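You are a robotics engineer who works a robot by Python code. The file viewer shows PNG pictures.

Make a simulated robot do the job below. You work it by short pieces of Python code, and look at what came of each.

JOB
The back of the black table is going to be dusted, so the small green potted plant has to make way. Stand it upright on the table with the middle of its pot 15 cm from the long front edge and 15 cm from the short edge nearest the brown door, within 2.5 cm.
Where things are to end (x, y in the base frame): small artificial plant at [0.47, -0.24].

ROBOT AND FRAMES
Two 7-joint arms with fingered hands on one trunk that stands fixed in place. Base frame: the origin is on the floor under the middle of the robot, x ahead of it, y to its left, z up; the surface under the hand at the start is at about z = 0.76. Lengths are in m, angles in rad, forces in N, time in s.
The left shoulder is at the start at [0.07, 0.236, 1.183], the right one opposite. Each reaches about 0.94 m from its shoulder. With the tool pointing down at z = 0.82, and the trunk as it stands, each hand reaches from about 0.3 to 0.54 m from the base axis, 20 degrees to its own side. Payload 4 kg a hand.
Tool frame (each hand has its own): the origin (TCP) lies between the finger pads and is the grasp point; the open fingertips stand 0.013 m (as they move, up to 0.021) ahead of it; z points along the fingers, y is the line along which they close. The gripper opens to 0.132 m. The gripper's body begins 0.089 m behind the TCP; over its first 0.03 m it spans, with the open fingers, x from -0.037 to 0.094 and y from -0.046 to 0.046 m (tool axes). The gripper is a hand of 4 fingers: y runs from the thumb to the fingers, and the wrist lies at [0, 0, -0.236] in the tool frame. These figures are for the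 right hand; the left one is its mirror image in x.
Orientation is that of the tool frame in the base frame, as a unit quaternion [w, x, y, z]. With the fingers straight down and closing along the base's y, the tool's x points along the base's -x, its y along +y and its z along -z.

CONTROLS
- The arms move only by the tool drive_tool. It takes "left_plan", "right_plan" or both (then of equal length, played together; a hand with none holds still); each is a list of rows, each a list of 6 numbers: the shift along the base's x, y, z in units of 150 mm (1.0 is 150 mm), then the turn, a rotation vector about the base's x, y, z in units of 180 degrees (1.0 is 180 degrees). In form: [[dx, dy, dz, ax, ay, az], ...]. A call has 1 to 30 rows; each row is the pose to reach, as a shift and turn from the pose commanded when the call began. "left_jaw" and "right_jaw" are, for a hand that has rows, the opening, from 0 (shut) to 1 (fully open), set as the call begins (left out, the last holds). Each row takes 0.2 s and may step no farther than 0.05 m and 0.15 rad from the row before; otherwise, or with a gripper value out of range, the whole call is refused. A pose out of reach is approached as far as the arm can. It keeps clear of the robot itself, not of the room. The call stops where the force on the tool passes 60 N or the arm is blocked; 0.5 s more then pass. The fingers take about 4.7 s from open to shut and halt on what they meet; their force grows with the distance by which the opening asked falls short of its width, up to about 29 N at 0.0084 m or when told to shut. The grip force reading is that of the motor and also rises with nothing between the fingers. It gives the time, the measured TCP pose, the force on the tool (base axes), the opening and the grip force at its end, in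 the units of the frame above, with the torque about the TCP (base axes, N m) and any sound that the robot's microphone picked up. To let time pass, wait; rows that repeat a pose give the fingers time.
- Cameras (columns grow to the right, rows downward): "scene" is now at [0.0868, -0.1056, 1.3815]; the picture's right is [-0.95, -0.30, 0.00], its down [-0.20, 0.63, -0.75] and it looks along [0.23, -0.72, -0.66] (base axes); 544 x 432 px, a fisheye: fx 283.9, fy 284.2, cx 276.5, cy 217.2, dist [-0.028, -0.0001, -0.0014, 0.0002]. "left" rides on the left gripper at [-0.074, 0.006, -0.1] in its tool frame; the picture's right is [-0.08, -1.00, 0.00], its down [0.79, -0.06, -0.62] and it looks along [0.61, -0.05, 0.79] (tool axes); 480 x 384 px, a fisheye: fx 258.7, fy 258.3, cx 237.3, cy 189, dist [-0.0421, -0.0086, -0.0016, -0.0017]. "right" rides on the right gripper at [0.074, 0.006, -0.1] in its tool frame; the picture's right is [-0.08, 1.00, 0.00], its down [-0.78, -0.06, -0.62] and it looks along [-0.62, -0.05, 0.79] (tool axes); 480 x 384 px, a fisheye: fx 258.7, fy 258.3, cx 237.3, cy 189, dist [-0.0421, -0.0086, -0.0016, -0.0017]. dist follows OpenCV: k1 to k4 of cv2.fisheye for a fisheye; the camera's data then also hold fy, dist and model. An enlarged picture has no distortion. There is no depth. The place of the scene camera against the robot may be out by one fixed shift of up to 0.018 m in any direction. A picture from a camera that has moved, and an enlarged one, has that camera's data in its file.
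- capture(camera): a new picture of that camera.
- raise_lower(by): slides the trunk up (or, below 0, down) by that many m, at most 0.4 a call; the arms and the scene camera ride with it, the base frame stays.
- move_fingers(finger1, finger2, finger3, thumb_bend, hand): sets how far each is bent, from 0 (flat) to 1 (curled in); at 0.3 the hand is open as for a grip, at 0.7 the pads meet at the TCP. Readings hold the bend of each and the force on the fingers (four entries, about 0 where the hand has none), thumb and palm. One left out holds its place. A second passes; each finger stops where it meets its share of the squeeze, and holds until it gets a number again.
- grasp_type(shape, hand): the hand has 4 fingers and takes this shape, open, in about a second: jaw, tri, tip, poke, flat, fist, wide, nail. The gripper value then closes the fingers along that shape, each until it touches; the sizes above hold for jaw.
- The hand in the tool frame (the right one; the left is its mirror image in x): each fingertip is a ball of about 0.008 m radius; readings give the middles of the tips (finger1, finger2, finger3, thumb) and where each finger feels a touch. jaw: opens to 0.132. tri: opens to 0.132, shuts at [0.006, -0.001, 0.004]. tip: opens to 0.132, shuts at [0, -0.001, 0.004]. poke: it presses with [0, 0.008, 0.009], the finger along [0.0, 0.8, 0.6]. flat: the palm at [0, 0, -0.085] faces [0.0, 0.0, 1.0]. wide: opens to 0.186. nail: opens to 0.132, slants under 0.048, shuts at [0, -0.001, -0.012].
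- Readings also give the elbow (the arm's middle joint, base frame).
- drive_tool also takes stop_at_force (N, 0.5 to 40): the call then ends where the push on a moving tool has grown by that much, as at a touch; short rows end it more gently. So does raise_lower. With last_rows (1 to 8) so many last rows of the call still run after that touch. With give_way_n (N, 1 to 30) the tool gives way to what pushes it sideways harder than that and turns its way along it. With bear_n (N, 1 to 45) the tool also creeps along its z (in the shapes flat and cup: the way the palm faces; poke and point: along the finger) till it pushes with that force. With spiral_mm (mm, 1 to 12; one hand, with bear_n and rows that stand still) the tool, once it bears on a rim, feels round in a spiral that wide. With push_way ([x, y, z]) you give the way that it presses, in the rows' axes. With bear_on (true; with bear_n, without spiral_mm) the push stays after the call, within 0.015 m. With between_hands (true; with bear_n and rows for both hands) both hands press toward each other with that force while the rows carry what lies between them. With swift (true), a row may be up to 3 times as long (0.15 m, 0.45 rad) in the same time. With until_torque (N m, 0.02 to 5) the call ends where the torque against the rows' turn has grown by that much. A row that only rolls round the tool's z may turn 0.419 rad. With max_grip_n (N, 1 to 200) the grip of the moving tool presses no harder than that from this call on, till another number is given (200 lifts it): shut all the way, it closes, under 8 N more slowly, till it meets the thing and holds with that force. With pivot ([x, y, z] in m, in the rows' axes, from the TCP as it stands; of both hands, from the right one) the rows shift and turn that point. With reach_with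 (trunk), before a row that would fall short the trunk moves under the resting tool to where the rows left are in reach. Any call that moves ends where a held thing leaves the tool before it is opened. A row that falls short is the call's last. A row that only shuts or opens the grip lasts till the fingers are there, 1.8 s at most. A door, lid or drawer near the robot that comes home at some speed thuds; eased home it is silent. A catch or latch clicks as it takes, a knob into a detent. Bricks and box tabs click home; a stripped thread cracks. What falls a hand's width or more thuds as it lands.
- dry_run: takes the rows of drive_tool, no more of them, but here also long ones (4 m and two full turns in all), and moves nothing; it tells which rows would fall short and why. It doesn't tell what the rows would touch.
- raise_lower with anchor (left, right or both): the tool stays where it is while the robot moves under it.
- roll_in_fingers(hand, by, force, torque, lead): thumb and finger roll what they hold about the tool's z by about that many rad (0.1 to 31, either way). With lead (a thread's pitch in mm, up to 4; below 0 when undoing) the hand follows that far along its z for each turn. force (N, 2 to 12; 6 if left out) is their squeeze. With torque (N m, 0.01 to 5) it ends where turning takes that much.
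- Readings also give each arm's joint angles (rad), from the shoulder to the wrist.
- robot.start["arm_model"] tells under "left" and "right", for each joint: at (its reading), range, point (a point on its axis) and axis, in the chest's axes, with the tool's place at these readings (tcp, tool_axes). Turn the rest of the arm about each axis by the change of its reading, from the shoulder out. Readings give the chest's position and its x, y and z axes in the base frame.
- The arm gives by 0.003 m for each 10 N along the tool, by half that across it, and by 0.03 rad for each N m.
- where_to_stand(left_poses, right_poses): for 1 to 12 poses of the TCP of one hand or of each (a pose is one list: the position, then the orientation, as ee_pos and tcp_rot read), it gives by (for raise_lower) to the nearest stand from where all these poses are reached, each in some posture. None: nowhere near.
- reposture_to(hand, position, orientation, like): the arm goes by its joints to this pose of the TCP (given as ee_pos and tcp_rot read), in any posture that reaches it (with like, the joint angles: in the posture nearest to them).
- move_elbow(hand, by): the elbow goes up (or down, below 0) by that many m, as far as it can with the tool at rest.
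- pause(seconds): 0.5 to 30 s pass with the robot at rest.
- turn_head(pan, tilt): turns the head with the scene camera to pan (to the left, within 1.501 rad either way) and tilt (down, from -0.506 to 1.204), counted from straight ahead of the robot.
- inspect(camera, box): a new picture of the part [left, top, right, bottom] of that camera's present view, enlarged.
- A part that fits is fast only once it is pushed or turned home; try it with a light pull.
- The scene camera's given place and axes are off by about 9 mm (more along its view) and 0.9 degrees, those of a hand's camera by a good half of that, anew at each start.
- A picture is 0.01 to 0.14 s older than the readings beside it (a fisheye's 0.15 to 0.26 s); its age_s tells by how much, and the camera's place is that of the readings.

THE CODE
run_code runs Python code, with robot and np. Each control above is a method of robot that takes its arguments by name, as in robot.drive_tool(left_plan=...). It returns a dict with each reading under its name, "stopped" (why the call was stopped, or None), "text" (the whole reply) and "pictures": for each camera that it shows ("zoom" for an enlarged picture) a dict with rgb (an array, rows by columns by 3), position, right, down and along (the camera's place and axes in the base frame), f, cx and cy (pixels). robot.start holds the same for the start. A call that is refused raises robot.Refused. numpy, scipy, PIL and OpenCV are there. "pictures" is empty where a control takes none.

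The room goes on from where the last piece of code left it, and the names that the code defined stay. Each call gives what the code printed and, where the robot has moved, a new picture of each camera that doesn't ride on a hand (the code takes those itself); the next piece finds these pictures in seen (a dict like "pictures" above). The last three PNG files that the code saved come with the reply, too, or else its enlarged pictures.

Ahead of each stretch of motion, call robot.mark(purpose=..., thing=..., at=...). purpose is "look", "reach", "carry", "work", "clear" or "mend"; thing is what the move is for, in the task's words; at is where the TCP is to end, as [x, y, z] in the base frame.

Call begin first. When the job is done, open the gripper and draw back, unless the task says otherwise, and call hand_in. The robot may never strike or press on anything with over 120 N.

Request:
begin()

```text
The code runs in /workdir/runs/start0.
time_s: 0.0
left_ee_pos: [0.5536, -0.0866, 1.0747]
left_tcp_rot: [-0.001, 0.0, 1.0, 0.0]
left_ft_force: [0.4, 0.0, -0.6]
left_ft_torque: [-0.03, 0.01, 0.02]
left_grip_width: 0.1319
left_finger_force: 0.1
left_shape: jaw
left_bend: [0.3, 0.3, 0.3, 0.3]
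left_finger forces: [0.0, 0.1, 0.0, 0.0, 0.0, 0.0]
left_fingertips: [[-0.0231, 0.0741, 0.0052], [0.0001, 0.0742, 0.0045], [0.0224, 0.0742, 0.0049], [0.0002, -0.0768, 0.0037]]
left_joint angles: [2.196, -0.222, -1.976, 1.025, -1.457, 0.796, -1.979]
left_elbow: [0.3468, 0.1324, 1.3664]
right_ee_pos: [0.4094, -0.5219, 1.0064]
right_tcp_rot: [-0.001, 0.0, 1.0, 0.001]
right_ft_force: [0.0, 0.2, -0.4]
right_ft_torque: [0.01, -0.02, -0.02]
right_grip_width: 0.1321
right_finger_force: 0.0
right_shape: jaw
right_bend: [0.3, 0.3, 0.3, 0.3]
right_finger forces: [0.0, 0.0, 0.2, 0.1, 0.1, 0.1]
right_fingertips: [[0.0234, 0.0741, 0.0058], [0.0008, 0.074, 0.005], [-0.0232, 0.0741, 0.0046], [0.0004, -0.0753, 0.0038]]
right_joint angles: [-0.094, 2.108, 0.031, 1.862, -1.328, 0.487, 0.387]
right_elbow: [0.1216, -0.531, 1.3584]
trunk travel left (down, up): [-0.662, 0.278]
chest position: [0.004, -0.0028, 1.1829]
chest axes: [[1.0, 0.0002, -0.0031], [-0.0002, 1.0, 0.0024], [0.0031, -0.0024, 1.0]]
head pan, tilt: [-1.264, 0.717]
at 0 s; pictures: scene
```

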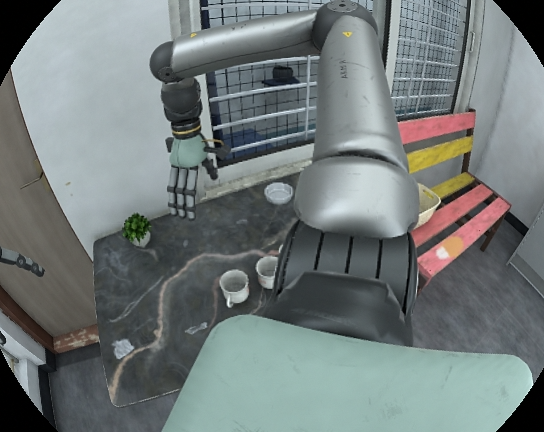

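```python
from PIL import Image
import cv2
print(robot.start.keys())
s=robot.capture(camera="scene")
p=s['pictures']['scene']
print({k:v for k,v in p.items() if k!='rgb'})
S0=p
Image.fromarray(p['rgb']).resize((1088,864),Image.LANCZOS).save('scene.png')
r=robot.capture(camera="right"); R0=r['pictures']['right']
print({k:v for k,v in R0.items() if k!='rgb'})
Image.fromarray(R0['rgb']).resize((960,768),Image.LANCZOS).save('right.png')
r=robot.capture(camera="left"); L0=r['pictures']['left']
print({k:v for k,v in L0.items() if k!='rgb'})
Image.fromarray(L0['rgb']).resize((960,768),Image.LANCZOS).save('left.png')
print(robot.start['arm_model'])
```

```text
dict_keys(['stopped', 'text', 'time_s', 'left_ee_pos', 'left_tcp_rot', 'left_ft_force', 'left_ft_torque', 'left_grip_width', 'left_finger_force', 'left_shape', 'left_bend', 'left_finger forces', 'left_fingertips', 'left_joint angles', 'left_elbow', 'right_ee_pos', 'right_tcp_rot', 'right_ft_force', 'right_ft_torque', 'right_grip_width', 'right_finger_force', 'right_shape', 'right_bend', 'right_finger forces', 'right_fingertips', 'right_joint angles', 'right_elbow', 'trunk travel left (down, up)', 'chest position', 'chest axes', 'head pan, tilt', 'pictures', 'arm_model'])
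{'position': array([ 0.0868, -0.1056,  1.3815]), 'right': array([-0.9532, -0.3022,  0.0022]), 'down': array([-0.201 ,  0.6285, -0.7514]), 'along': array([ 0.2257, -0.7167, -0.6598]), 'f': 283.9, 'cx': 276.5, 'cy': 217.2, 'fy': 284.2, 'dist': array([-0.028 , -0.0001, -0.0014,  0.0002]), 'model': 'fisheye', 'age_s': 0.236}
{'position': array([ 0.3376, -0.5159,  1.106 ]), 'right': array([7.64e-02, 9.97e-01, 8.00e-04]), 'down': array([ 0.7863, -0.0608,  0.6148]), 'along': array([ 0.613 , -0.0463, -0.7887]), 'f': 258.7, 'cx': 237.3, 'cy': 189.0, 'fy': 258.3, 'dist': array([-0.0421, -0.0086, -0.0016, -0.0017]), 'model': 'fisheye', 'age_s': 0.192}
{'position': array([ 0.6279, -0.0814,  1.1738]), 'right': array([ 0.078, -0.997, -0.001]), 'down': array([-0.7836, -0.0619,  0.6182]), 'along': array([-0.6164, -0.0474, -0.786 ]), 'f': 258.7, 'cx': 237.3, 'cy': 189.0, 'fy': 258.3, 'dist': array([-0.0421, -0.0086, -0.0016, -0.0017]), 'model': 'fisheye', 'age_s': 0.235}
{'left': {'at': [2.1965, -0.22166, -1.97571, 1.02398, -1.45805, 0.79639, -1.97885], 'range': [[-1.15192, 2.96706], [-0.40143, 2.56563], [-2.56563, 2.56563], [0.03491, 2.51327], [-1.46608, 1.46608], [-2.00713, 2.00713], [-3.00197, 3.00197]], 'point': [[0.0664, 0.1651, 0.0001], [0.0664, 0.2383, -0.0001], [0.1486, 0.2155, 0.0598], [0.3426, 0.1343, 0.1857], [0.4939, -0.1036, 0.1877], [0.5456, -0.0816, 0.133], [0.5459, -0.0818, 0.078]], 'axis': [[0.0, -1.0, 0.0024], [-0.5881, 0.0019, 0.8088], [-0.789, 0.2185, -0.5742], [0.6106, 0.3826, -0.6934], [-0.6385, -0.2801, -0.7168], [-0.3968, 0.9179, -0.0052], [-0.0047, 0.0036, 1.0]], 'slides': [False, False, False, False, False, False, False], 'tcp': [0.5467, -0.0824, -0.1034], 'tool_axes': [[-1.0, 0.0001, -0.0047], [0.0001, 1.0, -0.0036], [0.0047, -0.0036, -1.0]]}, 'right': {'at': [-0.09355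, 2.10888, 0.03107, 1.86262, -1.32802, 0.48642, 0.38711], 'range': [[-1.15192, 2.96706], [-0.40143, 2.56563], [-2.56563, 2.56563], [0.03491, 2.51327], [-1.46608, 1.46608], [-2.00713, 2.00713], [-3.00197, 3.00197]], 'point': [[0.0664, -0.1595, 0.0009], [0.0664, -0.2327, 0.001], [0.0712, -0.3221, 0.0544], [0.1138, -0.5301, 0.177], [0.3882, -0.4824, 0.1334], [0.4024, -0.5166, 0.0643], [0.4027, -0.5168, 0.0093]], 'axis': [[0.0, -1.0, 0.0024], [-0.9959, 0.0002, 0.0904], [0.0463, -0.8575, 0.5124], [0.0467, 0.5143, 0.8563], [0.3314, -0.8167, 0.4724], [0.9259, 0.3777, 0.0034], [0.0053, -0.0038, -1.0]], 'slides': [False, False, False, False, False, False, False], 'tcp': [0.4036, -0.5175, -0.1721], 'tool_axes': [[-1.0, -0.0002, -0.0053], [-0.0002, 1.0, -0.0038], [0.0053, -0.0038, -1.0]]}}
at 0 s; pictures: scene.png, right.png, left.png
```

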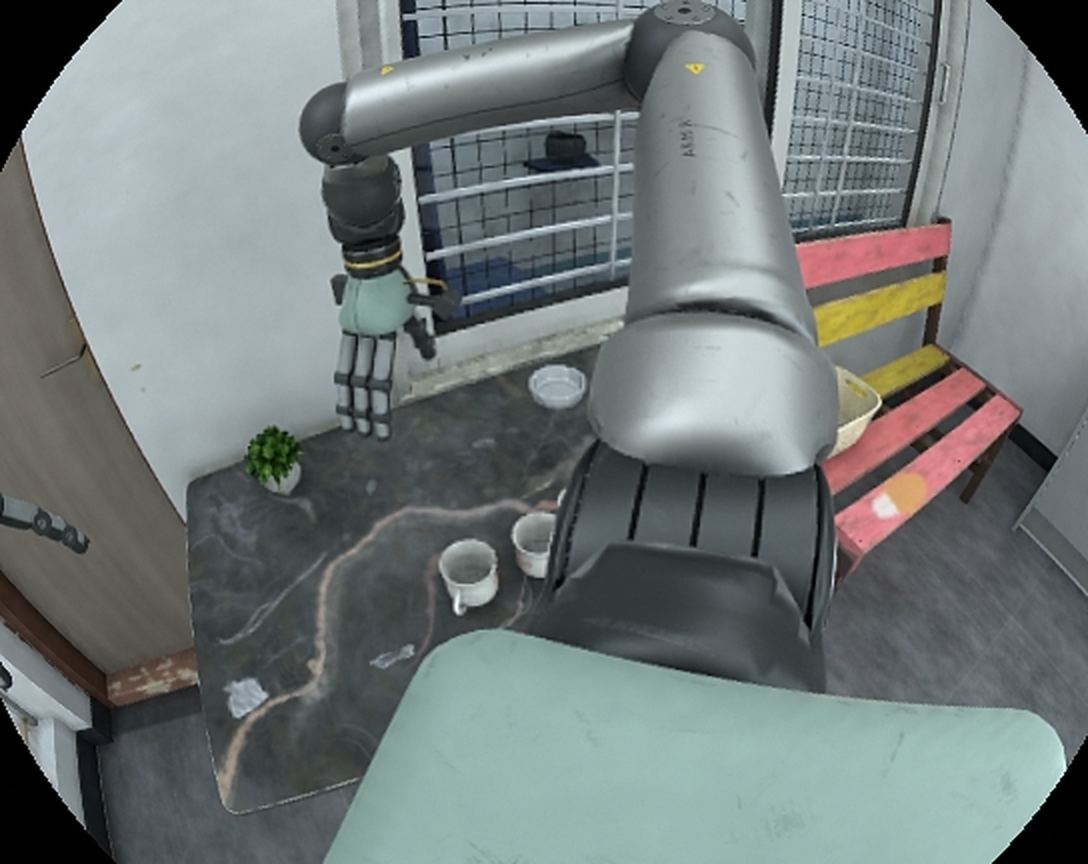

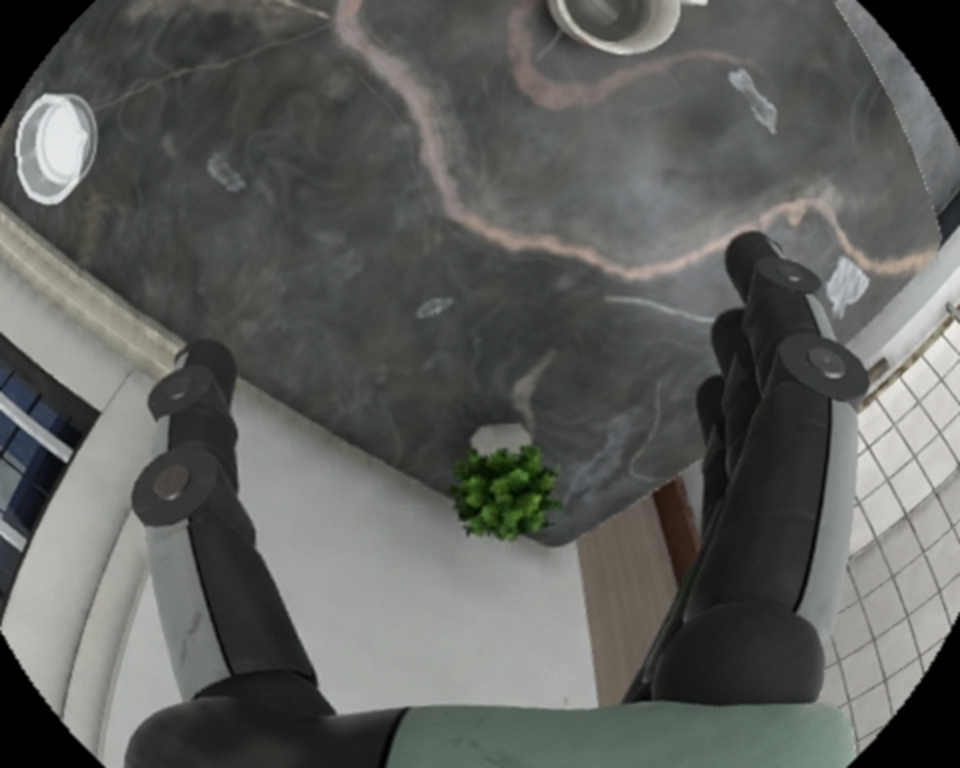

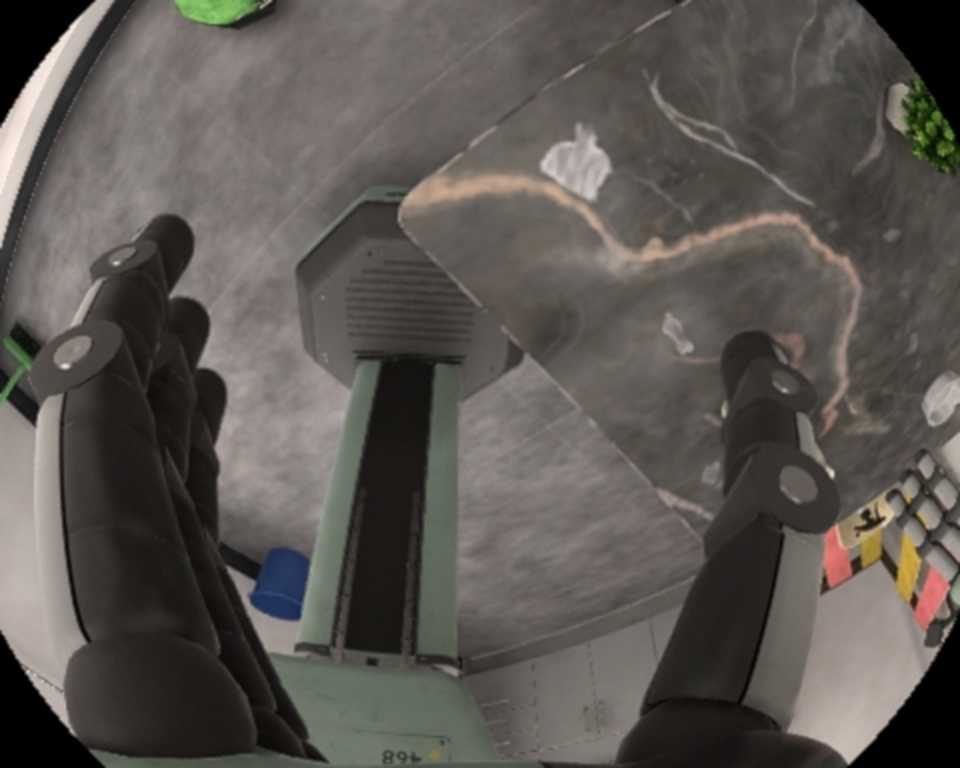

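```python
def info(p): return {k:v for k,v in p.items() if k!='rgb'}
def zoom(cam,box,name):
    r=robot.inspect(camera=cam,box=box); p=r['pictures']['zoom']
    print(name,p['rgb'].shape,info(p))
    Image.fromarray(p['rgb']).save(name+'.png'); return p
ZS=zoom('scene',[107,200,167,260],'zs')
ZR=zoom('right',[208,195,298,285],'zr')
ZL=zoom('left',[420,25,480,95],'zl')
```

```text
zs (544, 544, 3) {'position': array([ 0.0868, -0.1056,  1.3815]), 'right': array([-0.9532, -0.3022,  0.0022]), 'down': array([-0.201 ,  0.6285, -0.7514]), 'along': array([ 0.2257, -0.7167, -0.6598]), 'f': 1890.1, 'cx': 1315.4, 'cy': 172.2, 'age_s': 0.236}
zr (480, 480, 3) {'position': array([ 0.3376, -0.5159,  1.106 ]), 'right': array([7.64e-02, 9.97e-01, 8.00e-04]), 'down': array([ 0.7863, -0.0608,  0.6148]), 'along': array([ 0.613 , -0.0463, -0.7887]), 'f': 1268.3, 'cx': 155.0, 'cy': -29.8, 'age_s': 0.192}
zl (480, 480, 3) {'position': array([ 0.6279, -0.0814,  1.1738]), 'right': array([ 0.078, -0.997, -0.001]), 'down': array([-0.7836, -0.0619,  0.6182]), 'along': array([-0.6164, -0.0474, -0.786 ]), 'f': 290.6, 'cx': -143.3, 'cy': 622.9, 'age_s': 0.235}
at 0 s; pictures: zs.png, zr.png, zl.png
```

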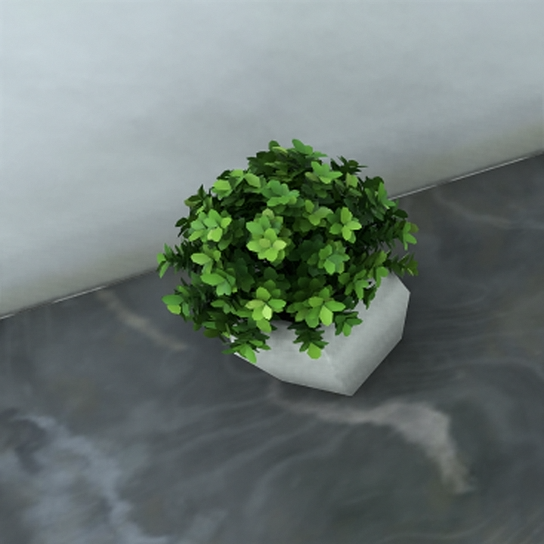

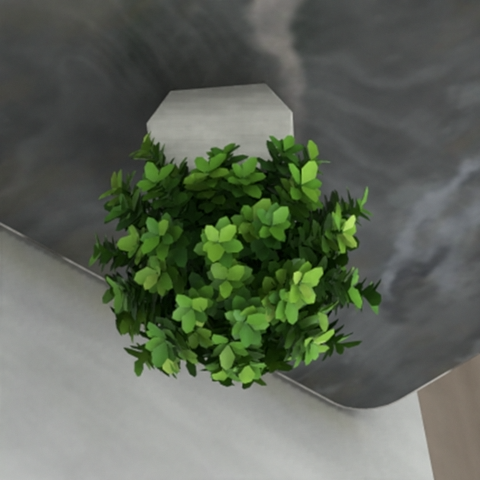

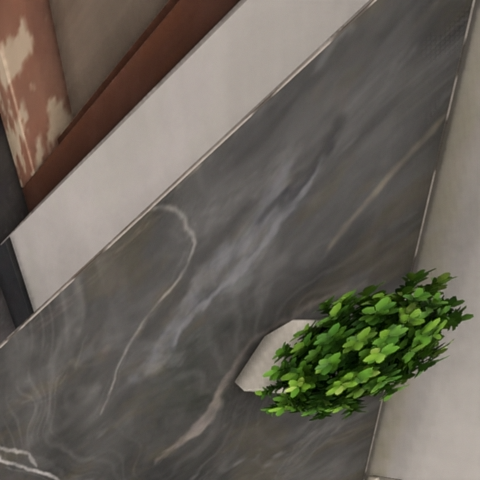

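```python
def ray(p,u,v):
    fy=p.get('fy',p['f'])
    x=(u-p['cx'])/p['f']; y=(v-p['cy'])/fy
    if p.get('model')=='fisheye':
        k=p['dist']; td=np.hypot(x,y); t=td
        for _ in range(30):
            f=t*(1+k[0]*t**2+k[1]*t**4+k[2]*t**6+k[3]*t**8)-td
            df=1+3*k[0]*t**2+5*k[1]*t**4+7*k[2]*t**6+9*k[3]*t**8
            t-=f/df
        d=np.array([np.sin(t)*x/td,np.sin(t)*y/td,np.cos(t)])
    else: d=np.array([x,y,1.])
    d=d[0]*p['right']+d[1]*p['down']+d[2]*p['along']
    return np.array(p['position']),d/np.linalg.norm(d)
def proj(p,P):
    P=np.asarray(P,float); d=P-p['position']
    x=d@p['right']; y=d@p['down']; z=d@p['along']; fy=p.get('fy',p['f'])
    if p.get('model')=='fisheye':
        k=p['dist']; r=np.hypot(x,y)+1e-12; t=np.arctan2(r,z)
        td=t*(1+k[0]*t**2+k[1]*t**4+k[2]*t**6+k[3]*t**8)
        return np.stack([p['cx']+p['f']*td*x/r,p['cy']+fy*td*y/r],-1)
    return np.stack([p['cx']+p['f']*x/z,p['cy']+fy*y/z],-1)
def onz(p,u,v,z):
    o,d=ray(p,u,v); return o+d*(z-o[2])/d[2]
def tri(obs):
    A=np.zeros((3,3)); b=np.zeros(3); rs=[ray(*o) for o in obs]
    for o,d in rs:
        M=np.eye(3)-np.outer(d,d); A+=M; b+=M@o
    P=np.linalg.solve(A,b)
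    return P,[float(np.linalg.norm(np.cross(P-o,d))) for o,d in rs]
np.set_printoptions(precision=4,suppress=True)
print('pot corner',tri([(ZS,352,396),(ZR,264,83),(ZL,236,381)]))
print('pot corner2',tri([(ZS,402,337),(ZR,170,91)]))
print('vein',tri([(S0,371/2,487/2),(R0,434/2,307/2),(L0,892/2,235/2)]))
print('mark',tri([(S0,394/2,657/2),(R0,753/2,100/2),(L0,678/2,334/2)]))
print('mark2',tri([(S0,245/2,697/2),(R0,847/2,285/2),(L0,577/2,168/2)]))
def top(p,z=0.76,x0=-0.1,x1=0.9,y0=-1.0,y1=0.1,s=800):
    xs=np.arange(x1,x0,-1/s); ys=np.arange(y1,y0,-1/s)
    X,Y=np.meshgrid(xs,ys,indexing='ij')
    P=np.stack([X,Y,np.full_like(X,z)],-1)
    uv=proj(p,P).astype(np.float32)
    im=cv2.remap(p['rgb'],uv[...,0],uv[...,1],cv2.INTER_CUBIC)
    im=im.copy()
    for x in np.arange(np.ceil(x0*10)/10,x1,0.1):
        r=int((x1-x)*s); cv2.line(im,(0,r),(im.shape[1],r),(90,90,0),1); cv2.putText(im,'%.1f'%x,(2,r-2),0,0.4,(255,255,0))
    for y in np.arange(np.ceil(y0*10)/10,y1,0.1):
        c=int((y1-y)*s); cv2.line(im,(c,0),(c,im.shape[0]),(90,90,0),1); cv2.putText(im,'%.1f'%y,(c+2,12),0,0.4,(255,255,0))
    cv2.circle(im,(int((y1+0.24)*s),int((x1-0.47)*s)),int(0.025*s),(255,0,0),1)
    return im
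for n,p in (('ts',S0),('tr',R0),('tl',L0)): Image.fromarray(top(p)).save(n+'.png')
```

```text
pot corner (array([ 0.6683, -0.5059,  0.7522]), [0.010261500416361695, 0.006468450753623683, 0.005435946865452039])
pot corner2 (array([ 0.6431, -0.5338,  0.7797]), [0.0016528180506961948, 0.00165281805069616])
vein (array([ 0.5377, -0.5694,  0.7533]), [0.010556490817686304, 0.006386811436502558, 0.0054150926878336735])
mark (array([ 0.3669, -0.3203,  0.7533]), [0.01274476266889723, 0.006314556708742391, 0.008694545069821293])
mark2 (array([ 0.5242, -0.1833,  0.753 ]), [0.011772740758108118, 0.004786284399352446, 0.008906868474223202])
at 0 s; pictures: ts.png, tr.png, tl.png
```

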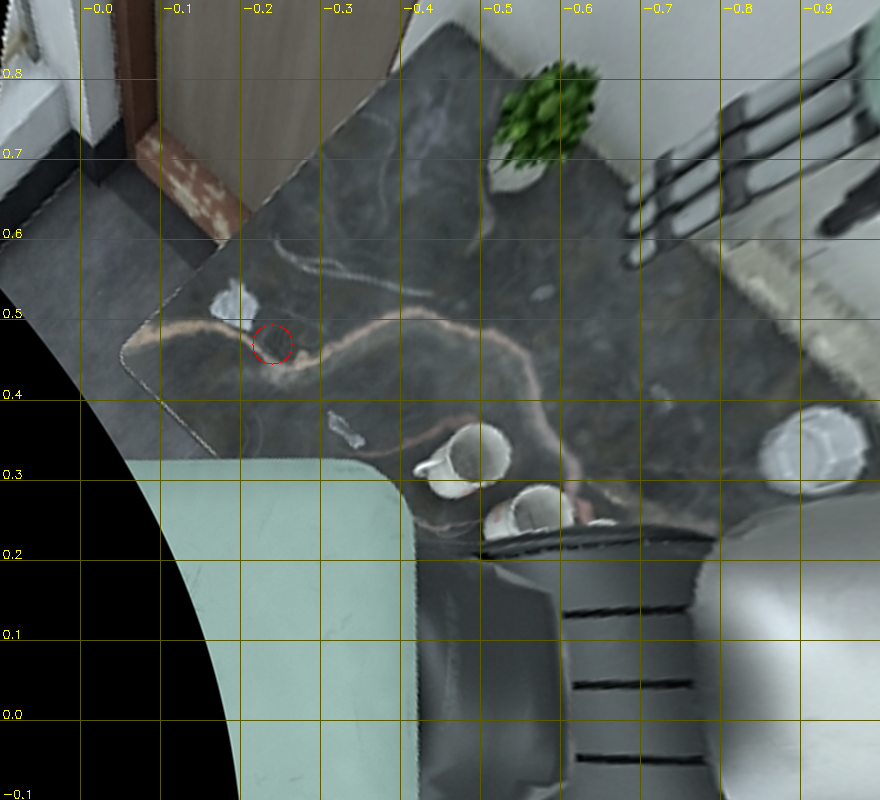

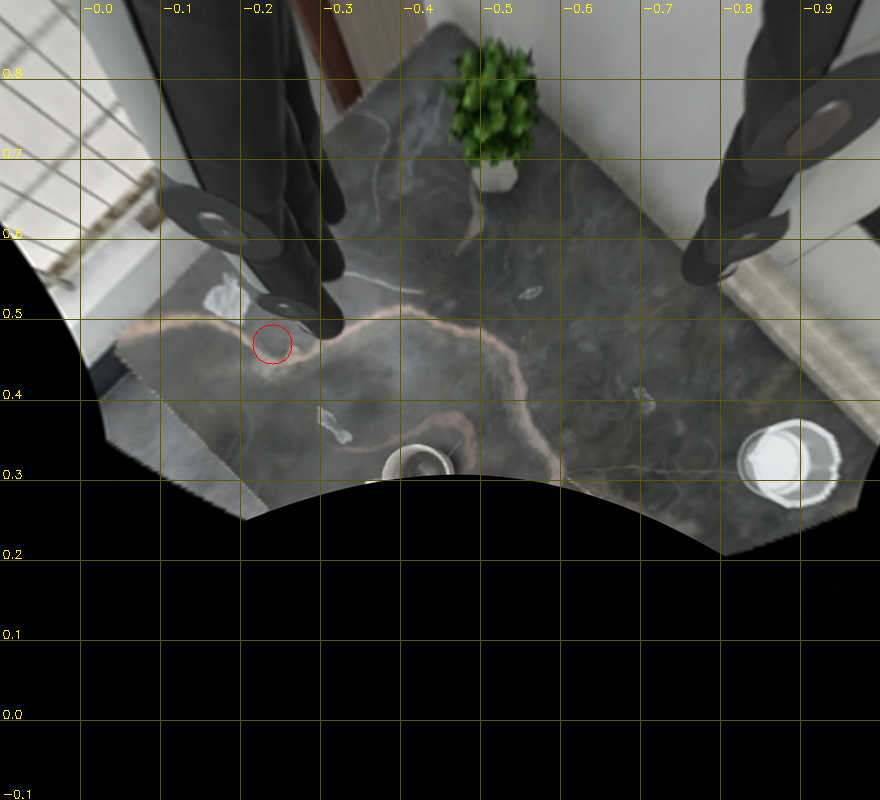

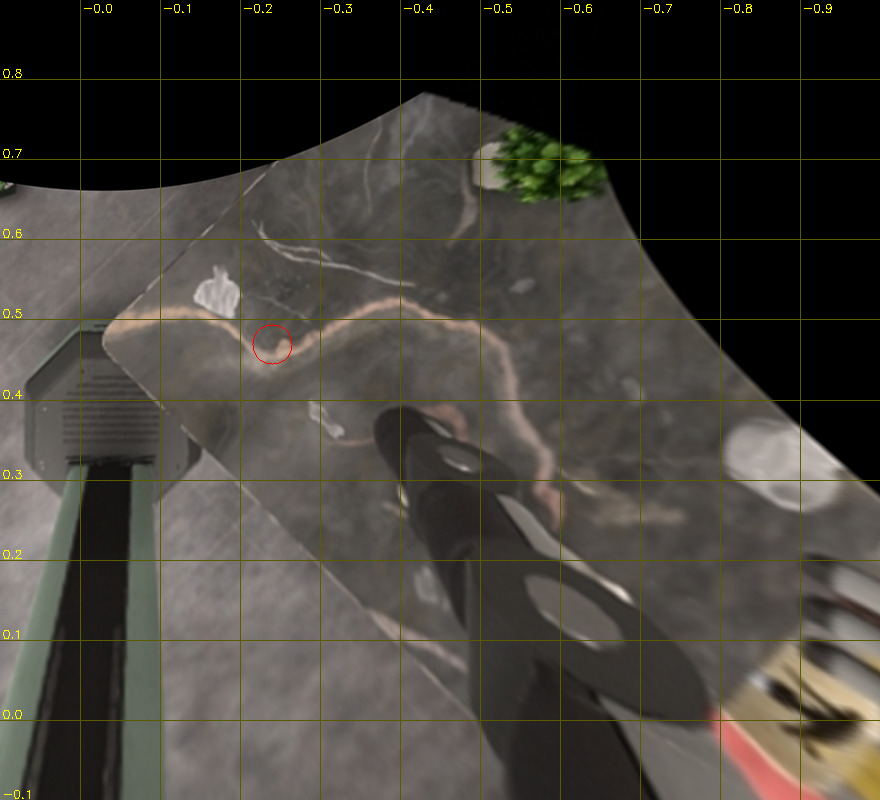

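```python
ZS2=zoom('scene',[119,211,157,249],'zs2')
ZR2=zoom('right',[226,202,276,252],'zr2')
ZL2=zoom('left',[436,35,472,71],'zl2')
```

```text
zs2 (544, 544, 3) {'position': array([ 0.0868, -0.1056,  1.3815]), 'right': array([-0.9532, -0.3022,  0.0022]), 'down': array([-0.201 ,  0.6285, -0.7514]), 'along': array([ 0.2257, -0.7167, -0.6598]), 'f': 2029.4, 'cx': 1367.4, 'cy': 167.8, 'age_s': 0.236}
zr2 (480, 480, 3) {'position': array([ 0.3376, -0.5159,  1.106 ]), 'right': array([0.0764, 0.997 , 0.0008]), 'down': array([ 0.7863, -0.0608,  0.6148]), 'along': array([ 0.613 , -0.0463, -0.7887]), 'f': 1790.6, 'cx': 141.4, 'cy': -30.6, 'age_s': 0.192}
zl2 (480, 480, 3) {'position': array([ 0.6279, -0.0814,  1.1738]), 'right': array([ 0.078, -0.997, -0.001]), 'down': array([-0.7836, -0.0619,  0.6182]), 'along': array([-0.6164, -0.0474, -0.786 ]), 'f': 331.1, 'cx': -230.3, 'cy': 709.9, 'age_s': 0.235}
at 0 s; pictures: zs2.png, zr2.png, zl2.png
```

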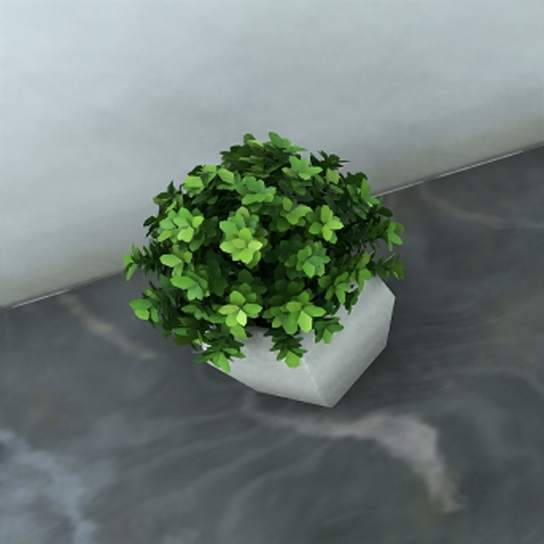

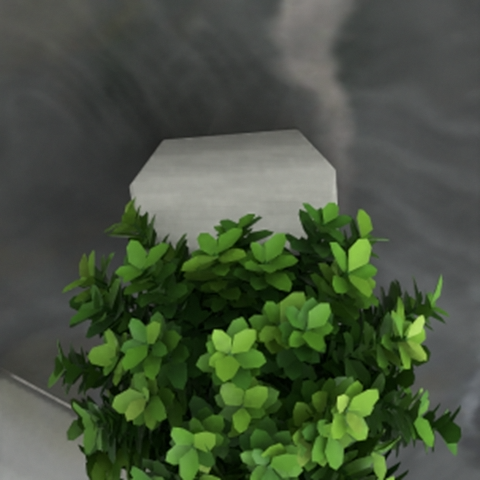

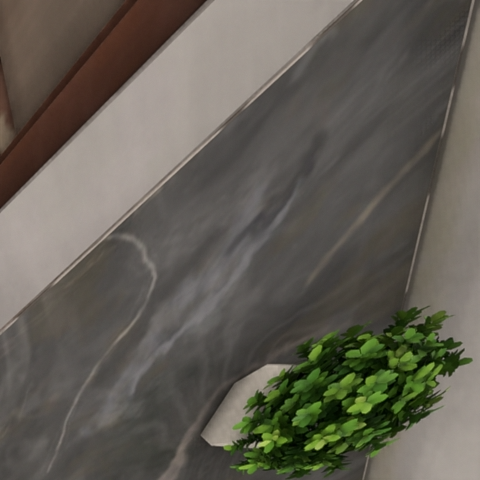

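```python
def zq(cam,box):
    return robot.inspect(camera=cam,box=box)['pictures']['zoom']
def mosaic(ps,z=0.76,x0=0.25,x1=0.9,y0=-0.85,y1=0.02,s=1200):
    xs=x1-np.arange(int((x1-x0)*s))/s; ys=y1-np.arange(int((y1-y0)*s))/s
    X,Y=np.meshgrid(xs,ys,indexing='ij'); P=np.stack([X,Y,np.full_like(X,z)],-1)
    acc=np.zeros(X.shape+(3,)); W=np.zeros(X.shape)
    for p in ps:
        uv=proj(p,P).astype(np.float32); h,w=p['rgb'].shape[:2]
        front=((P-p['position'])@p['along'])>0.01
        wt=np.clip(np.minimum(np.minimum(uv[...,0],w-1-uv[...,0]),np.minimum(uv[...,1],h-1-uv[...,1])),0,None)**2*front
        acc+=cv2.remap(p['rgb'],uv[...,0],uv[...,1],cv2.INTER_LINEAR)*wt[...,None]; W+=wt
    return (acc/np.maximum(W,1e-9)[...,None]).astype(np.uint8)
MS=[zq('scene',[u,v,u+90,v+90]) for u in (85,155) for v in (190,260,325)]
MR=[zq('right',[u,v,u+130,v+130]) for u in (60,160,260,350) for v in (0,80,160)]
ML=[zq('left',[u,v,u+110,v+110]) for u in (185,275,365) for v in (0,80,160)]
for n,ps in (('ts',MS),('tr',MR),('tl',ML)): Image.fromarray(mosaic(ps)).save(n+'.png')
```

```text
at 0 s; pictures: ts.png, tr.png, tl.png
```

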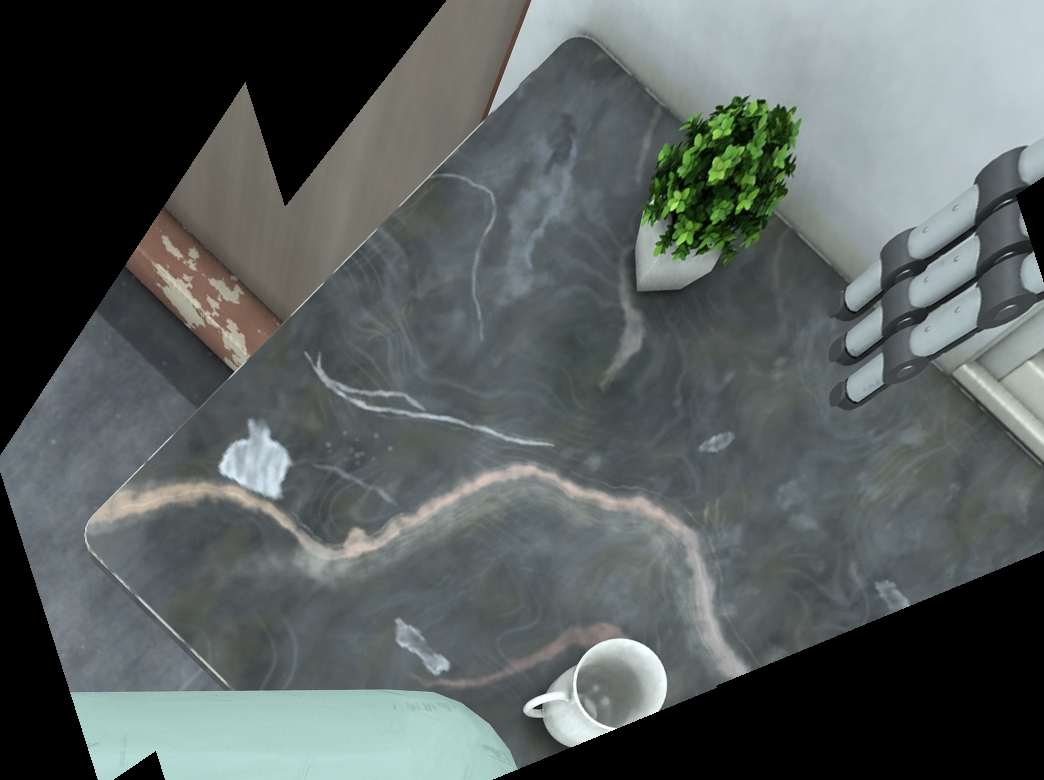

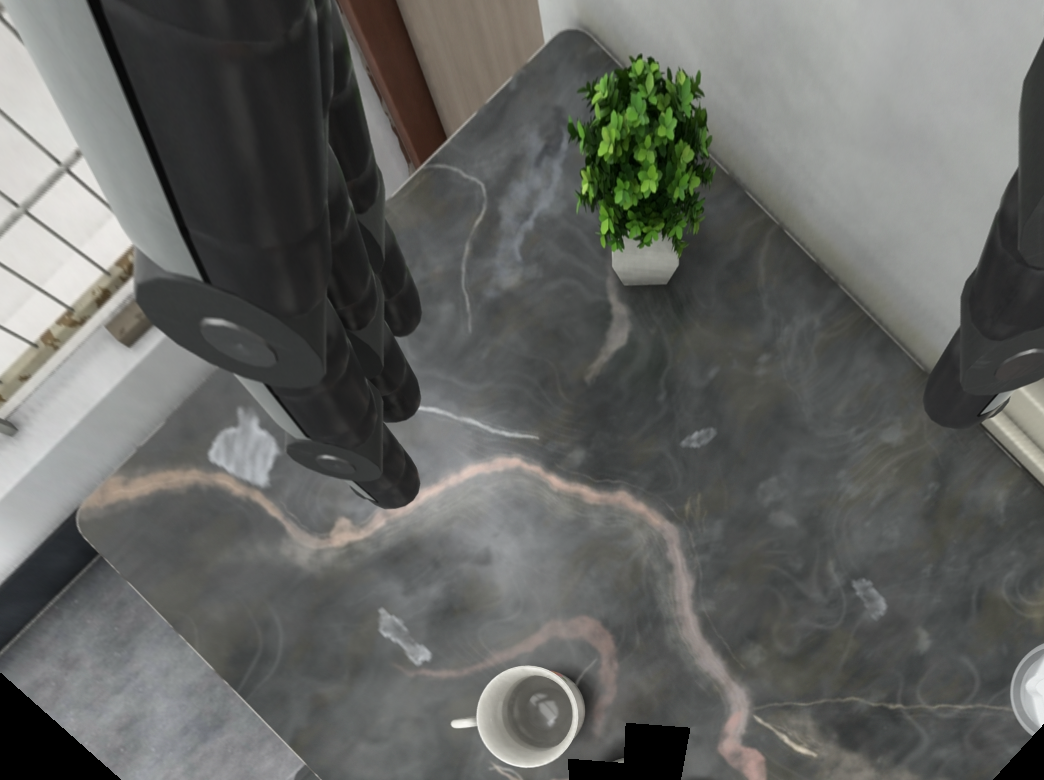

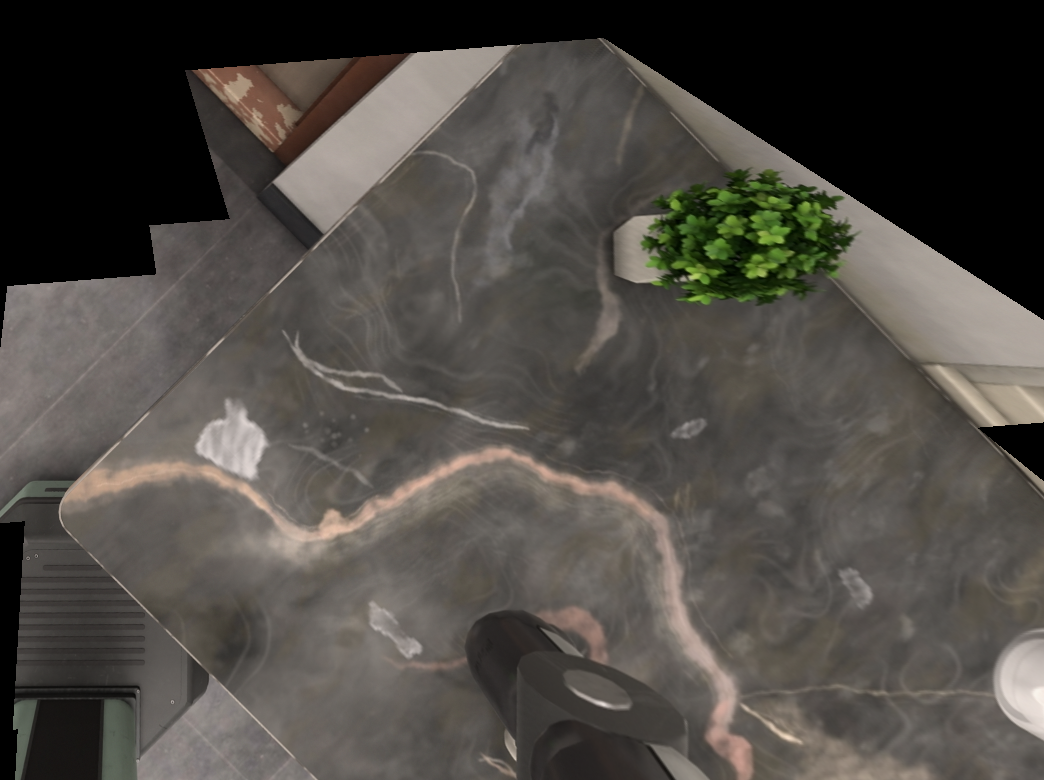

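```python
from scipy.spatial.transform import Rotation as Rot
from scipy.optimize import least_squares
def m2w(c,r,z=0.76,x1=0.9,y1=0.02,s=1200): return np.array([x1-r/s,y1-c/s,z])
def hp(im):
    g=cv2.cvtColor(im,cv2.COLOR_RGB2GRAY).astype(np.float32)
    return cv2.GaussianBlur(g,(0,0),1.0)-cv2.GaussianBlur(g,(0,0),8)
mos={'S':hp(mosaic(MS)),'R':hp(mosaic(MR)),'L':hp(mosaic(ML))}
cams={'S':S0,'R':R0,'L':L0}
def match(A,B,h=24,sr=45,step=28,th=0.8):
    out=[]
    for r in range(h+sr,A.shape[0]-h-sr,step):
        for c in range(h+sr,A.shape[1]-h-sr,step):
            T=A[r-h:r+h+1,c-h:c+h+1]
            if T.std()<1.5 or T.std()>25: continue
            m=cv2.matchTemplate(B[r-h-sr:r+h+sr+1,c-h-sr:c+h+sr+1],T,cv2.TM_CCOEFF_NORMED)
            _,mx,_,(x,y)=cv2.minMaxLoc(m)
            if mx<th or not(4<x<2*sr-4 and 4<y<2*sr-4): continue
            m2=m.copy(); m2[y-4:y+5,x-4:x+5]=0
            if m2.max()>mx-0.06: continue
            dx=(m[y,x-1]-m[y,x+1])/(2*(m[y,x-1]-2*mx+m[y,x+1])); dy=(m[y-1,x]-m[y+1,x])/(2*(m[y-1,x]-2*mx+m[y+1,x]))
            out.append((c,r,c+x+dx-sr,r+y+dy-sr))
    return out
pairs=[]
for a,b in (('S','R'),('S','L'),('R','L')):
    ms=match(mos[a],mos[b]); print(a,b,len(ms))
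    for c,r,c2,r2 in ms: pairs.append((a,b,m2w(c,r)-cams[a]['position'],m2w(c2,r2)-cams[b]['position']))
idx={'S':0,'R':6,'L':12}
def hit(x,a,d):
    o=cams[a]['position']+x[idx[a]:idx[a]+3]; d=Rot.from_rotvec(x[idx[a]+3:idx[a]+6]).apply(d)
    return o+d*(x[18]-o[2])/d[2]
def res(x):
    r=[(hit(x,a,da)-hit(x,b,db))[:2]/0.0007 for a,b,da,db in pairs]
    r=np.concatenate(r); r=np.sign(r)*np.sqrt(2*np.log1p(r**2/2))
    sig=np.array([.009]*3+[.009]*3+([.003]*3+[.005]*3)*2)
    return np.concatenate([r,x[:18]/sig,[(x[18]-0.76)/0.006]])
x0=np.zeros(19); x0[18]=0.76
def res0(x):
    r=np.concatenate([(hit(x,a,da)-hit(x,b,db))[:2]/0.002 for a,b,da,db in pairs])
    sig=np.array([.009]*3+[.009]*3+([.003]*3+[.005]*3)*2)
    return np.concatenate([r,x[:18]/sig,[(x[18]-0.76)/0.006]])
x1_=least_squares(res0,x0,loss='soft_l1').x
sol=least_squares(res,x1_); X=sol.x
print(X[:18].reshape(3,6),X[18])
e=np.array([np.linalg.norm(hit(X,a,da)-hit(X,b,db)) for a,b,da,db in pairs]); print(np.median(e),np.percentile(e,90))
def fix(p,a):
    q=dict(p); R=Rot.from_rotvec(X[idx[a]+3:idx[a]+6]); q['position']=p['position']+X[idx[a]:idx[a]+3]
    for k in ('right','down','along'): q[k]=R.apply(p[k])
    return q
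zs,zr,zl=fix(ZS2,'S'),fix(ZR2,'R'),fix(ZL2,'L')
print('bottom -x+y',tri([(zs,331,407),(zr,297,129),(zl,201,436)]))
print('bottom -x-y',tri([(zs,386,346),(zr,163,140)]))
print('bottom +x+y',tri([(zs,257,391),(zl,234,383)]))
print('waist -x-y',tri([(zs,395,297),(zr,130,187)]))
print('waist -x+y',tri([(zs,307,365),(zr,336,170),(zl,213,446)]))
print('waist +x+y',tri([(zs,203,360),(zl,268,364)]))
```

```text
S R 240
S L 326
R L 301
[[ 0.0079  0.0121 -0.0043  0.0093 -0.0126 -0.0092]
 [ 0.002   0.0015  0.0024  0.0065 -0.0033  0.0041]
 [-0.0029 -0.0028 -0.0029 -0.009   0.0073 -0.0005]] 0.7641286815569568
0.000259023536343994 0.0006923599180763084
bottom -x+y (array([ 0.6638, -0.4943,  0.766 ]), [0.0006580611264147745, 0.0002681078754510615, 0.0005452697759404248])
bottom -x-y (array([ 0.6655, -0.5297,  0.7647]), [0.00029771571990439867, 0.000297715719904451])
bottom +x+y (array([ 0.6999, -0.4932,  0.7648]), [9.039042000957568e-05, 9.03904200094775e-05])
waist -x-y (array([ 0.6584, -0.538 ,  0.7881]), [0.0006079992730690016, 0.0006079992730691399])
waist -x+y (array([ 0.656 , -0.4871,  0.7936]), [0.004628647884831877, 0.0028979429601390014, 0.0021197498131728934])
waist +x+y (array([ 0.7076, -0.4848,  0.7898]), [0.0002753918143849794, 0.0002753918143849513])
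at 0 s; pictures: none, as the robot has not moved
```

```python
def gmask(p):
    a=p['rgb'].astype(int); m=((a[...,1]-a[...,2]>18)&(a[...,1]-a[...,0]>4))|(a.sum(-1)<50)
    m=cv2.morphologyEx(m.astype(np.uint8),cv2.MORPH_CLOSE,np.ones((7,7),np.uint8)); return m
vs=[fix(ZS,'S'),fix(ZR,'R'),fix(ZL,'L')]
g=np.stack(np.meshgrid(np.arange(.6,.78,.002),np.arange(-.6,-.42,.002),np.arange(.765,.92,.002),indexing='ij'),-1).reshape(-1,3)
ok=np.ones(len(g),bool)
for p in vs:
    m=gmask(p); uv=np.round(proj(p,g)).astype(int); ins=(uv>=0).all(1)&(uv<m.shape[0]).all(1)
    o=np.zeros(len(g),bool); o[ins]=m[uv[ins,1],uv[ins,0]]>0; ok&=o
H=g[ok]
for z in np.arange(.785,.9,.01):
    h=H[abs(H[:,2]-z)<.0021]
    if len(h): print('%.3f'%z,h[:,0].min().round(3),h[:,0].max().round(3),h[:,1].min().round(3),h[:,1].max().round(3),len(h))
# table edges
def mw(a,c,r): return hit(X,a,m2w(c,r)-cams[a]['position'])
print('short edge',mw('L',100,460),mw('L',415,150),mw('S',130,480),mw('S',520,84))
print('front edge',mw('L',90,553),mw('L',310,778),mw('R',100,555),mw('R',315,775))
print('back edge',mw('R',720,168),mw('R',920,368),mw('L',640,82),mw('L',1000,450))
def Rtool(yaw,pitch):
    # z along heading yaw, pitched down; x upward
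    z=np.array([np.cos(yaw)*np.cos(pitch),np.sin(yaw)*np.cos(pitch),-np.sin(pitch)])
    y=np.array([np.sin(yaw),-np.cos(yaw),0]); x=np.cross(y,z)
    return Rot.from_matrix(np.stack([x,y,z],1))
def Rtool2(yaw,pitch):
    return Rtool(yaw,pitch)*Rot.from_rotvec([0,0,np.pi])
def q(R): a=R.as_quat(); return [a[3],a[0],a[1],a[2]]
def Rq(a): return Rot.from_quat([a[1],a[2],a[3],a[0]])
print(Rtool(0,np.radians(30)).as_matrix(), Rtool2(0,np.radians(90)).as_matrix())
```

```text
0.785 0.672 0.74 -0.566 -0.496 1897
0.795 0.66 0.742 -0.566 -0.484 2706
0.805 0.646 0.74 -0.564 -0.474 3641
0.815 0.64 0.736 -0.562 -0.464 4499
0.825 0.638 0.732 -0.56 -0.464 5004
0.835 0.638 0.73 -0.558 -0.464 4824
0.845 0.638 0.726 -0.554 -0.464 4398
0.855 0.638 0.72 -0.55 -0.466 3513
0.865 0.638 0.708 -0.542 -0.468 2387
0.875 0.638 0.692 -0.53 -0.47 1258
0.885 0.64 0.678 -0.516 -0.472 329
0.895 0.652 0.654 -0.492 -0.49 3
short edge [ 0.5126 -0.0701  0.7641] [ 0.767  -0.3289  0.7641] [ 0.5138 -0.0744  0.7641] [ 0.8406 -0.4014  0.7641]
front edge [ 0.436  -0.0618  0.7641] [ 0.2484 -0.2436  0.7641] [ 0.4392 -0.0572  0.7641] [ 0.2562 -0.2393  0.7641]
back edge [ 0.7624 -0.5744  0.7641] [ 0.5956 -0.7403  0.7641] [ 0.8234 -0.5151  0.7641] [ 0.5187 -0.8205  0.7641]
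[[ 0.5    0.     0.866]
 [ 0.    -1.     0.   ]
 [ 0.866  0.    -0.5  ]] [[-1. -0.  0.]
 [-0.  1.  0.]
 [-0. -0. -1.]]
at 0 s; pictures: none, as the robot has not moved
```

```python
a=fix(ZR,'R'); b=fix(ZS2,'S')
ga=cv2.cvtColor(a['rgb'],cv2.COLOR_RGB2GRAY).astype(np.float32); gb=cv2.cvtColor(b['rgb'],cv2.COLOR_RGB2GRAY).astype(np.float32)
U,V=np.meshgrid(np.arange(480),np.arange(480))
D=((U-a['cx'])/a['f'])[...,None]*a['right']+((V-a['cy'])/a['f'])[...,None]*a['down']+a['along']
best=-np.ones((480,480)); BP=np.zeros((480,480,3))
bl=lambda i:cv2.GaussianBlur(i,(0,0),6)
for z in np.arange(.78,.90,.001):
    P=a['position']+D*((z-a['position'][2])/D[...,2])[...,None]
    uv=proj(b,P).astype(np.float32); w=cv2.remap(gb,uv[...,0],uv[...,1],cv2.INTER_LINEAR)
    ma,mb=bl(ga),bl(w); n=(bl(ga*w)-ma*mb)/np.sqrt(np.maximum((bl(ga*ga)-ma**2)*(bl(w*w)-mb**2),1))
    k=n>best; best[k]=n[k]; BP[k]=P[k]
k=(best>0.7)&(gmask(a)>0)
hm=cv2.applyColorMap(np.clip((BP[...,2]-.79)/.09*255,0,255).astype(np.uint8),cv2.COLORMAP_JET)[...,::-1]*k[...,None]
Image.fromarray(np.hstack([a['rgb'],hm])).save('hm.png')
F=BP[k]; print(len(F),np.percentile(F[:,2],[1,5,25,50,75,95,99]))
for u,v in ((285,148),(305,180),(210,170),(160,178),(150,150),(365,295),(345,230),(225,240)): print(u,v,BP[v,u],best[v,u].round(2))
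for pitch in (15,25):
  for yaw2 in (0,15,30):
    r=robot.where_to_stand(right_poses=[[0.672,-0.511,0.80]+q(Rtool(0,np.radians(pitch))),[0.46,-0.24,0.80]+q(Rtool(np.radians(yaw2),np.radians(pitch)))])
    print(pitch,yaw2,r['text'])
```

```text
10658 [0.78  0.789 0.837 0.852 0.863 0.885 0.897]
285 148 [ 0.6239 -0.4931  0.837 ] 0.62
305 180 [ 0.6443 -0.4865  0.832 ] 0.54
210 170 [ 0.5909 -0.5161  0.875 ] 0.63
160 178 [ 0.6396 -0.5325  0.832 ] 0.71
150 150 [ 0.6516 -0.5364  0.808 ] 0.51
365 295 [ 0.678  -0.4692  0.852 ] 0.58
345 230 [ 0.6588 -0.4746  0.841 ] 0.67
225 240 [ 0.6461 -0.5131  0.853 ] 0.69
15 0 by: 0.0
15 15 by: 0.0
15 30 by: 0.0
25 0 by: 0.0
25 15 by: 0.0
25 30 by: 0.0
at 0 s; pictures: scene, hm.png
```

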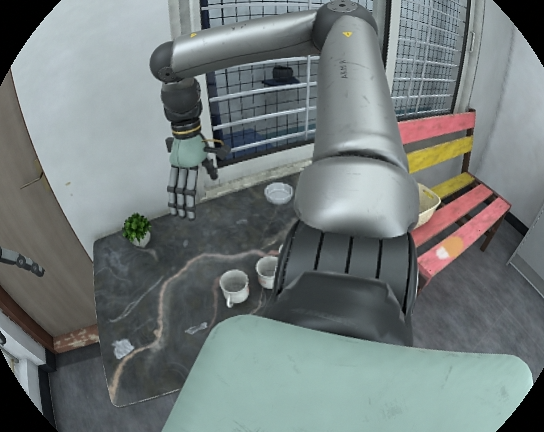

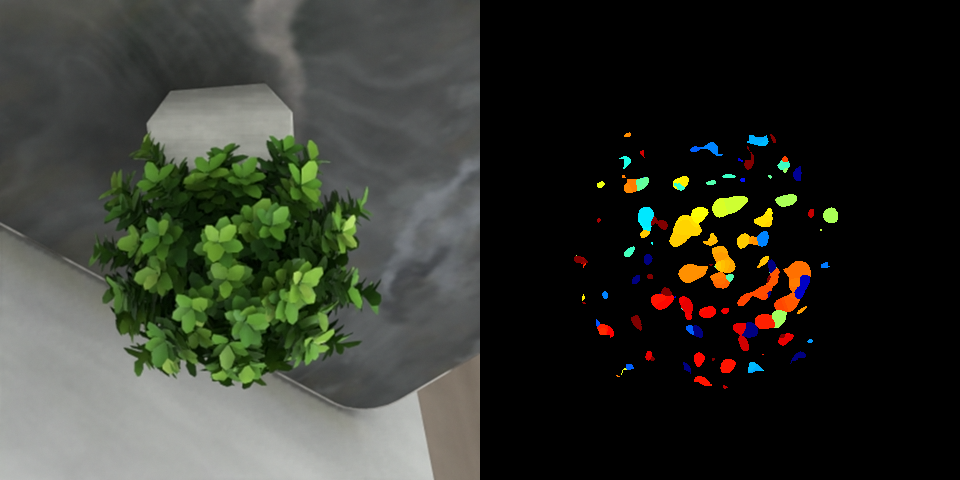

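```python
AM=robot.start['arm_model']['right']; CP=np.array(robot.start['chest position']); CA=np.array(robot.start['chest axes']).T
def fk(j,dz=0):
    R=np.eye(3); t=np.zeros(3); pts=[]
    for i in range(7):
        p=np.array(AM['point'][i]); ax=np.array(AM['axis'][i]); pts.append(R@p+t)
        Ri=Rot.from_rotvec(ax/np.linalg.norm(ax)*(j[i]-AM['at'][i])).as_matrix()
        t=t+R@(p-Ri@p); R=R@Ri
    w=lambda v:CP+CA@v+[0,0,dz]
    return w(R@np.array(AM['tcp'])+t),Rot.from_matrix(CA@R@np.array(AM['tool_axes']).T),[w(p) for p in pts]
lo,hi=np.array(AM['range']).T
def ik(P,R,j0,w=0.01,dz=0):
    def f(j):
        p,r,_=fk(j,dz); return np.concatenate([(p-P)*5,(r*R.inv()).as_rotvec(),w*(j-j0)])
    s=least_squares(f,np.clip(j0,lo+.031,hi-.031),bounds=(lo+.03,hi-.03)); return s.x,np.linalg.norm(s.fun[:6])
j0=np.array(robot.start['right_joint angles']); P0=np.array(robot.start['right_ee_pos']); Q0=Rq(robot.start['right_tcp_rot'])
print(fk(j0)[0])
print('cup rim',tri([(fix(S0,'S'),*proj(S0,m2w(620,686))),(fix(R0,'R'),*proj(R0,m2w(528,717)))]))
pitch=np.radians(22); RG=Rtool(0,pitch); zg=RG.as_matrix()[:,2]
PG=np.array([0.672,-0.511,0.803]); PP=PG-zg*0.10+[0,0,0.0]
def sm(t): return t*t*(3-2*t)
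def path1(sgn,n=30):
    out=[]
    for i in range(1,n+1):
        t=i/n; s=0.45*t+0.55*sm(t)
        R=Rtool2(0,np.pi/2+(pitch-np.pi/2)*s)*Rot.from_rotvec([0,0,sgn*np.pi*s])
        out.append((P0+(PP-P0)*np.array([sm(t),sm(t),sm(t)**1.5]),R))
    return out
def rows(path,P,Q): return [list((p-P)/0.15)+list((r*Q.inv()).as_rotvec()/np.pi) for p,r in path]
for sgn in (1,-1):
    pa=path1(sgn); j=j0.copy()
    print('max step',max((pa[i+1][1]*pa[i][1].inv()).magnitude() for i in range(len(pa)-1)))
    for i,(p,r) in enumerate(pa):
        j,e=ik(p,r,j)
        if i%6==5: print(sgn,i,j.round(2),round(e,3),fk(j)[2][3].round(3),fk(j)[2][5].round(3))
    print(robot.dry_run(right_plan=rows(pa,P0,Q0))['text'])
```

```text
[ 0.4071 -0.5197  1.008 ]
cup rim (array([ 0.3116, -0.4352,  0.8287]), [0.00019227449302470628, 0.00019227449302460398])
max step 0.1425775738815443
1 5 [ 0.1   1.95 -0.04  1.93 -1.32  0.31  0.87] 0.0 [ 0.088 -0.559  1.313] [ 0.386 -0.521  1.234]
1 11 [ 0.48  1.85 -0.46  2.03 -1.08  0.07  1.58] 0.0 [ 0.057 -0.573  1.269] [ 0.368 -0.518  1.185]
1 17 [ 0.59  1.83 -0.9   2.07 -0.5  -0.18  2.25] 0.0 [ 0.05  -0.577  1.249] [ 0.359 -0.515  1.094]
1 23 [ 0.54  1.68 -1.17  1.96  0.08 -0.29  2.7 ] 0.0 [ 0.076 -0.584  1.198] [ 0.361 -0.512  0.991]
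1 29 [-0.43  1.5  -0.32  1.84  0.38 -0.25  2.97] 0.003 [ 0.084 -0.581  1.14 ] [ 0.36  -0.511  0.928]
every row is in reach
right fingertips at the last pose, as now bent (base frame): [[0.592, -0.584, 0.86], [0.583, -0.584, 0.839], [0.575, -0.584, 0.817], [0.582, -0.435, 0.839]]
max step 0.1425775738815443
-1 5 [ 0.1   2.03 -0.11  1.94 -1.21  0.36 -0.03] 0.0 [ 0.087 -0.548  1.337] [ 0.386 -0.521  1.234]
-1 11 [ 0.31  1.98 -0.42  2.05 -0.9   0.12 -0.71] 0.0 [ 0.059 -0.559  1.313] [ 0.368 -0.518  1.185]
-1 17 [ 0.29  1.92 -0.71  2.07 -0.37 -0.16 -1.63] 0.0 [ 0.065 -0.569  1.286] [ 0.359 -0.515  1.094]
-1 23 [ 0.15  1.71 -0.84  1.96  0.14 -0.29 -2.62] 0.0 [ 0.087 -0.583  1.213] [ 0.361 -0.512  0.991]
-1 29 [-1.04  2.   -0.18  1.81  0.85 -0.42 -2.97] 0.0 [ 0.207 -0.553  1.228] [ 0.36  -0.511  0.929]
every row is in reach
right fingertips at the last pose, as now bent (base frame): [[0.592, -0.584, 0.86], [0.583, -0.584, 0.839], [0.575, -0.584, 0.817], [0.582, -0.435, 0.839]]
at 0 s; pictures: scene
```

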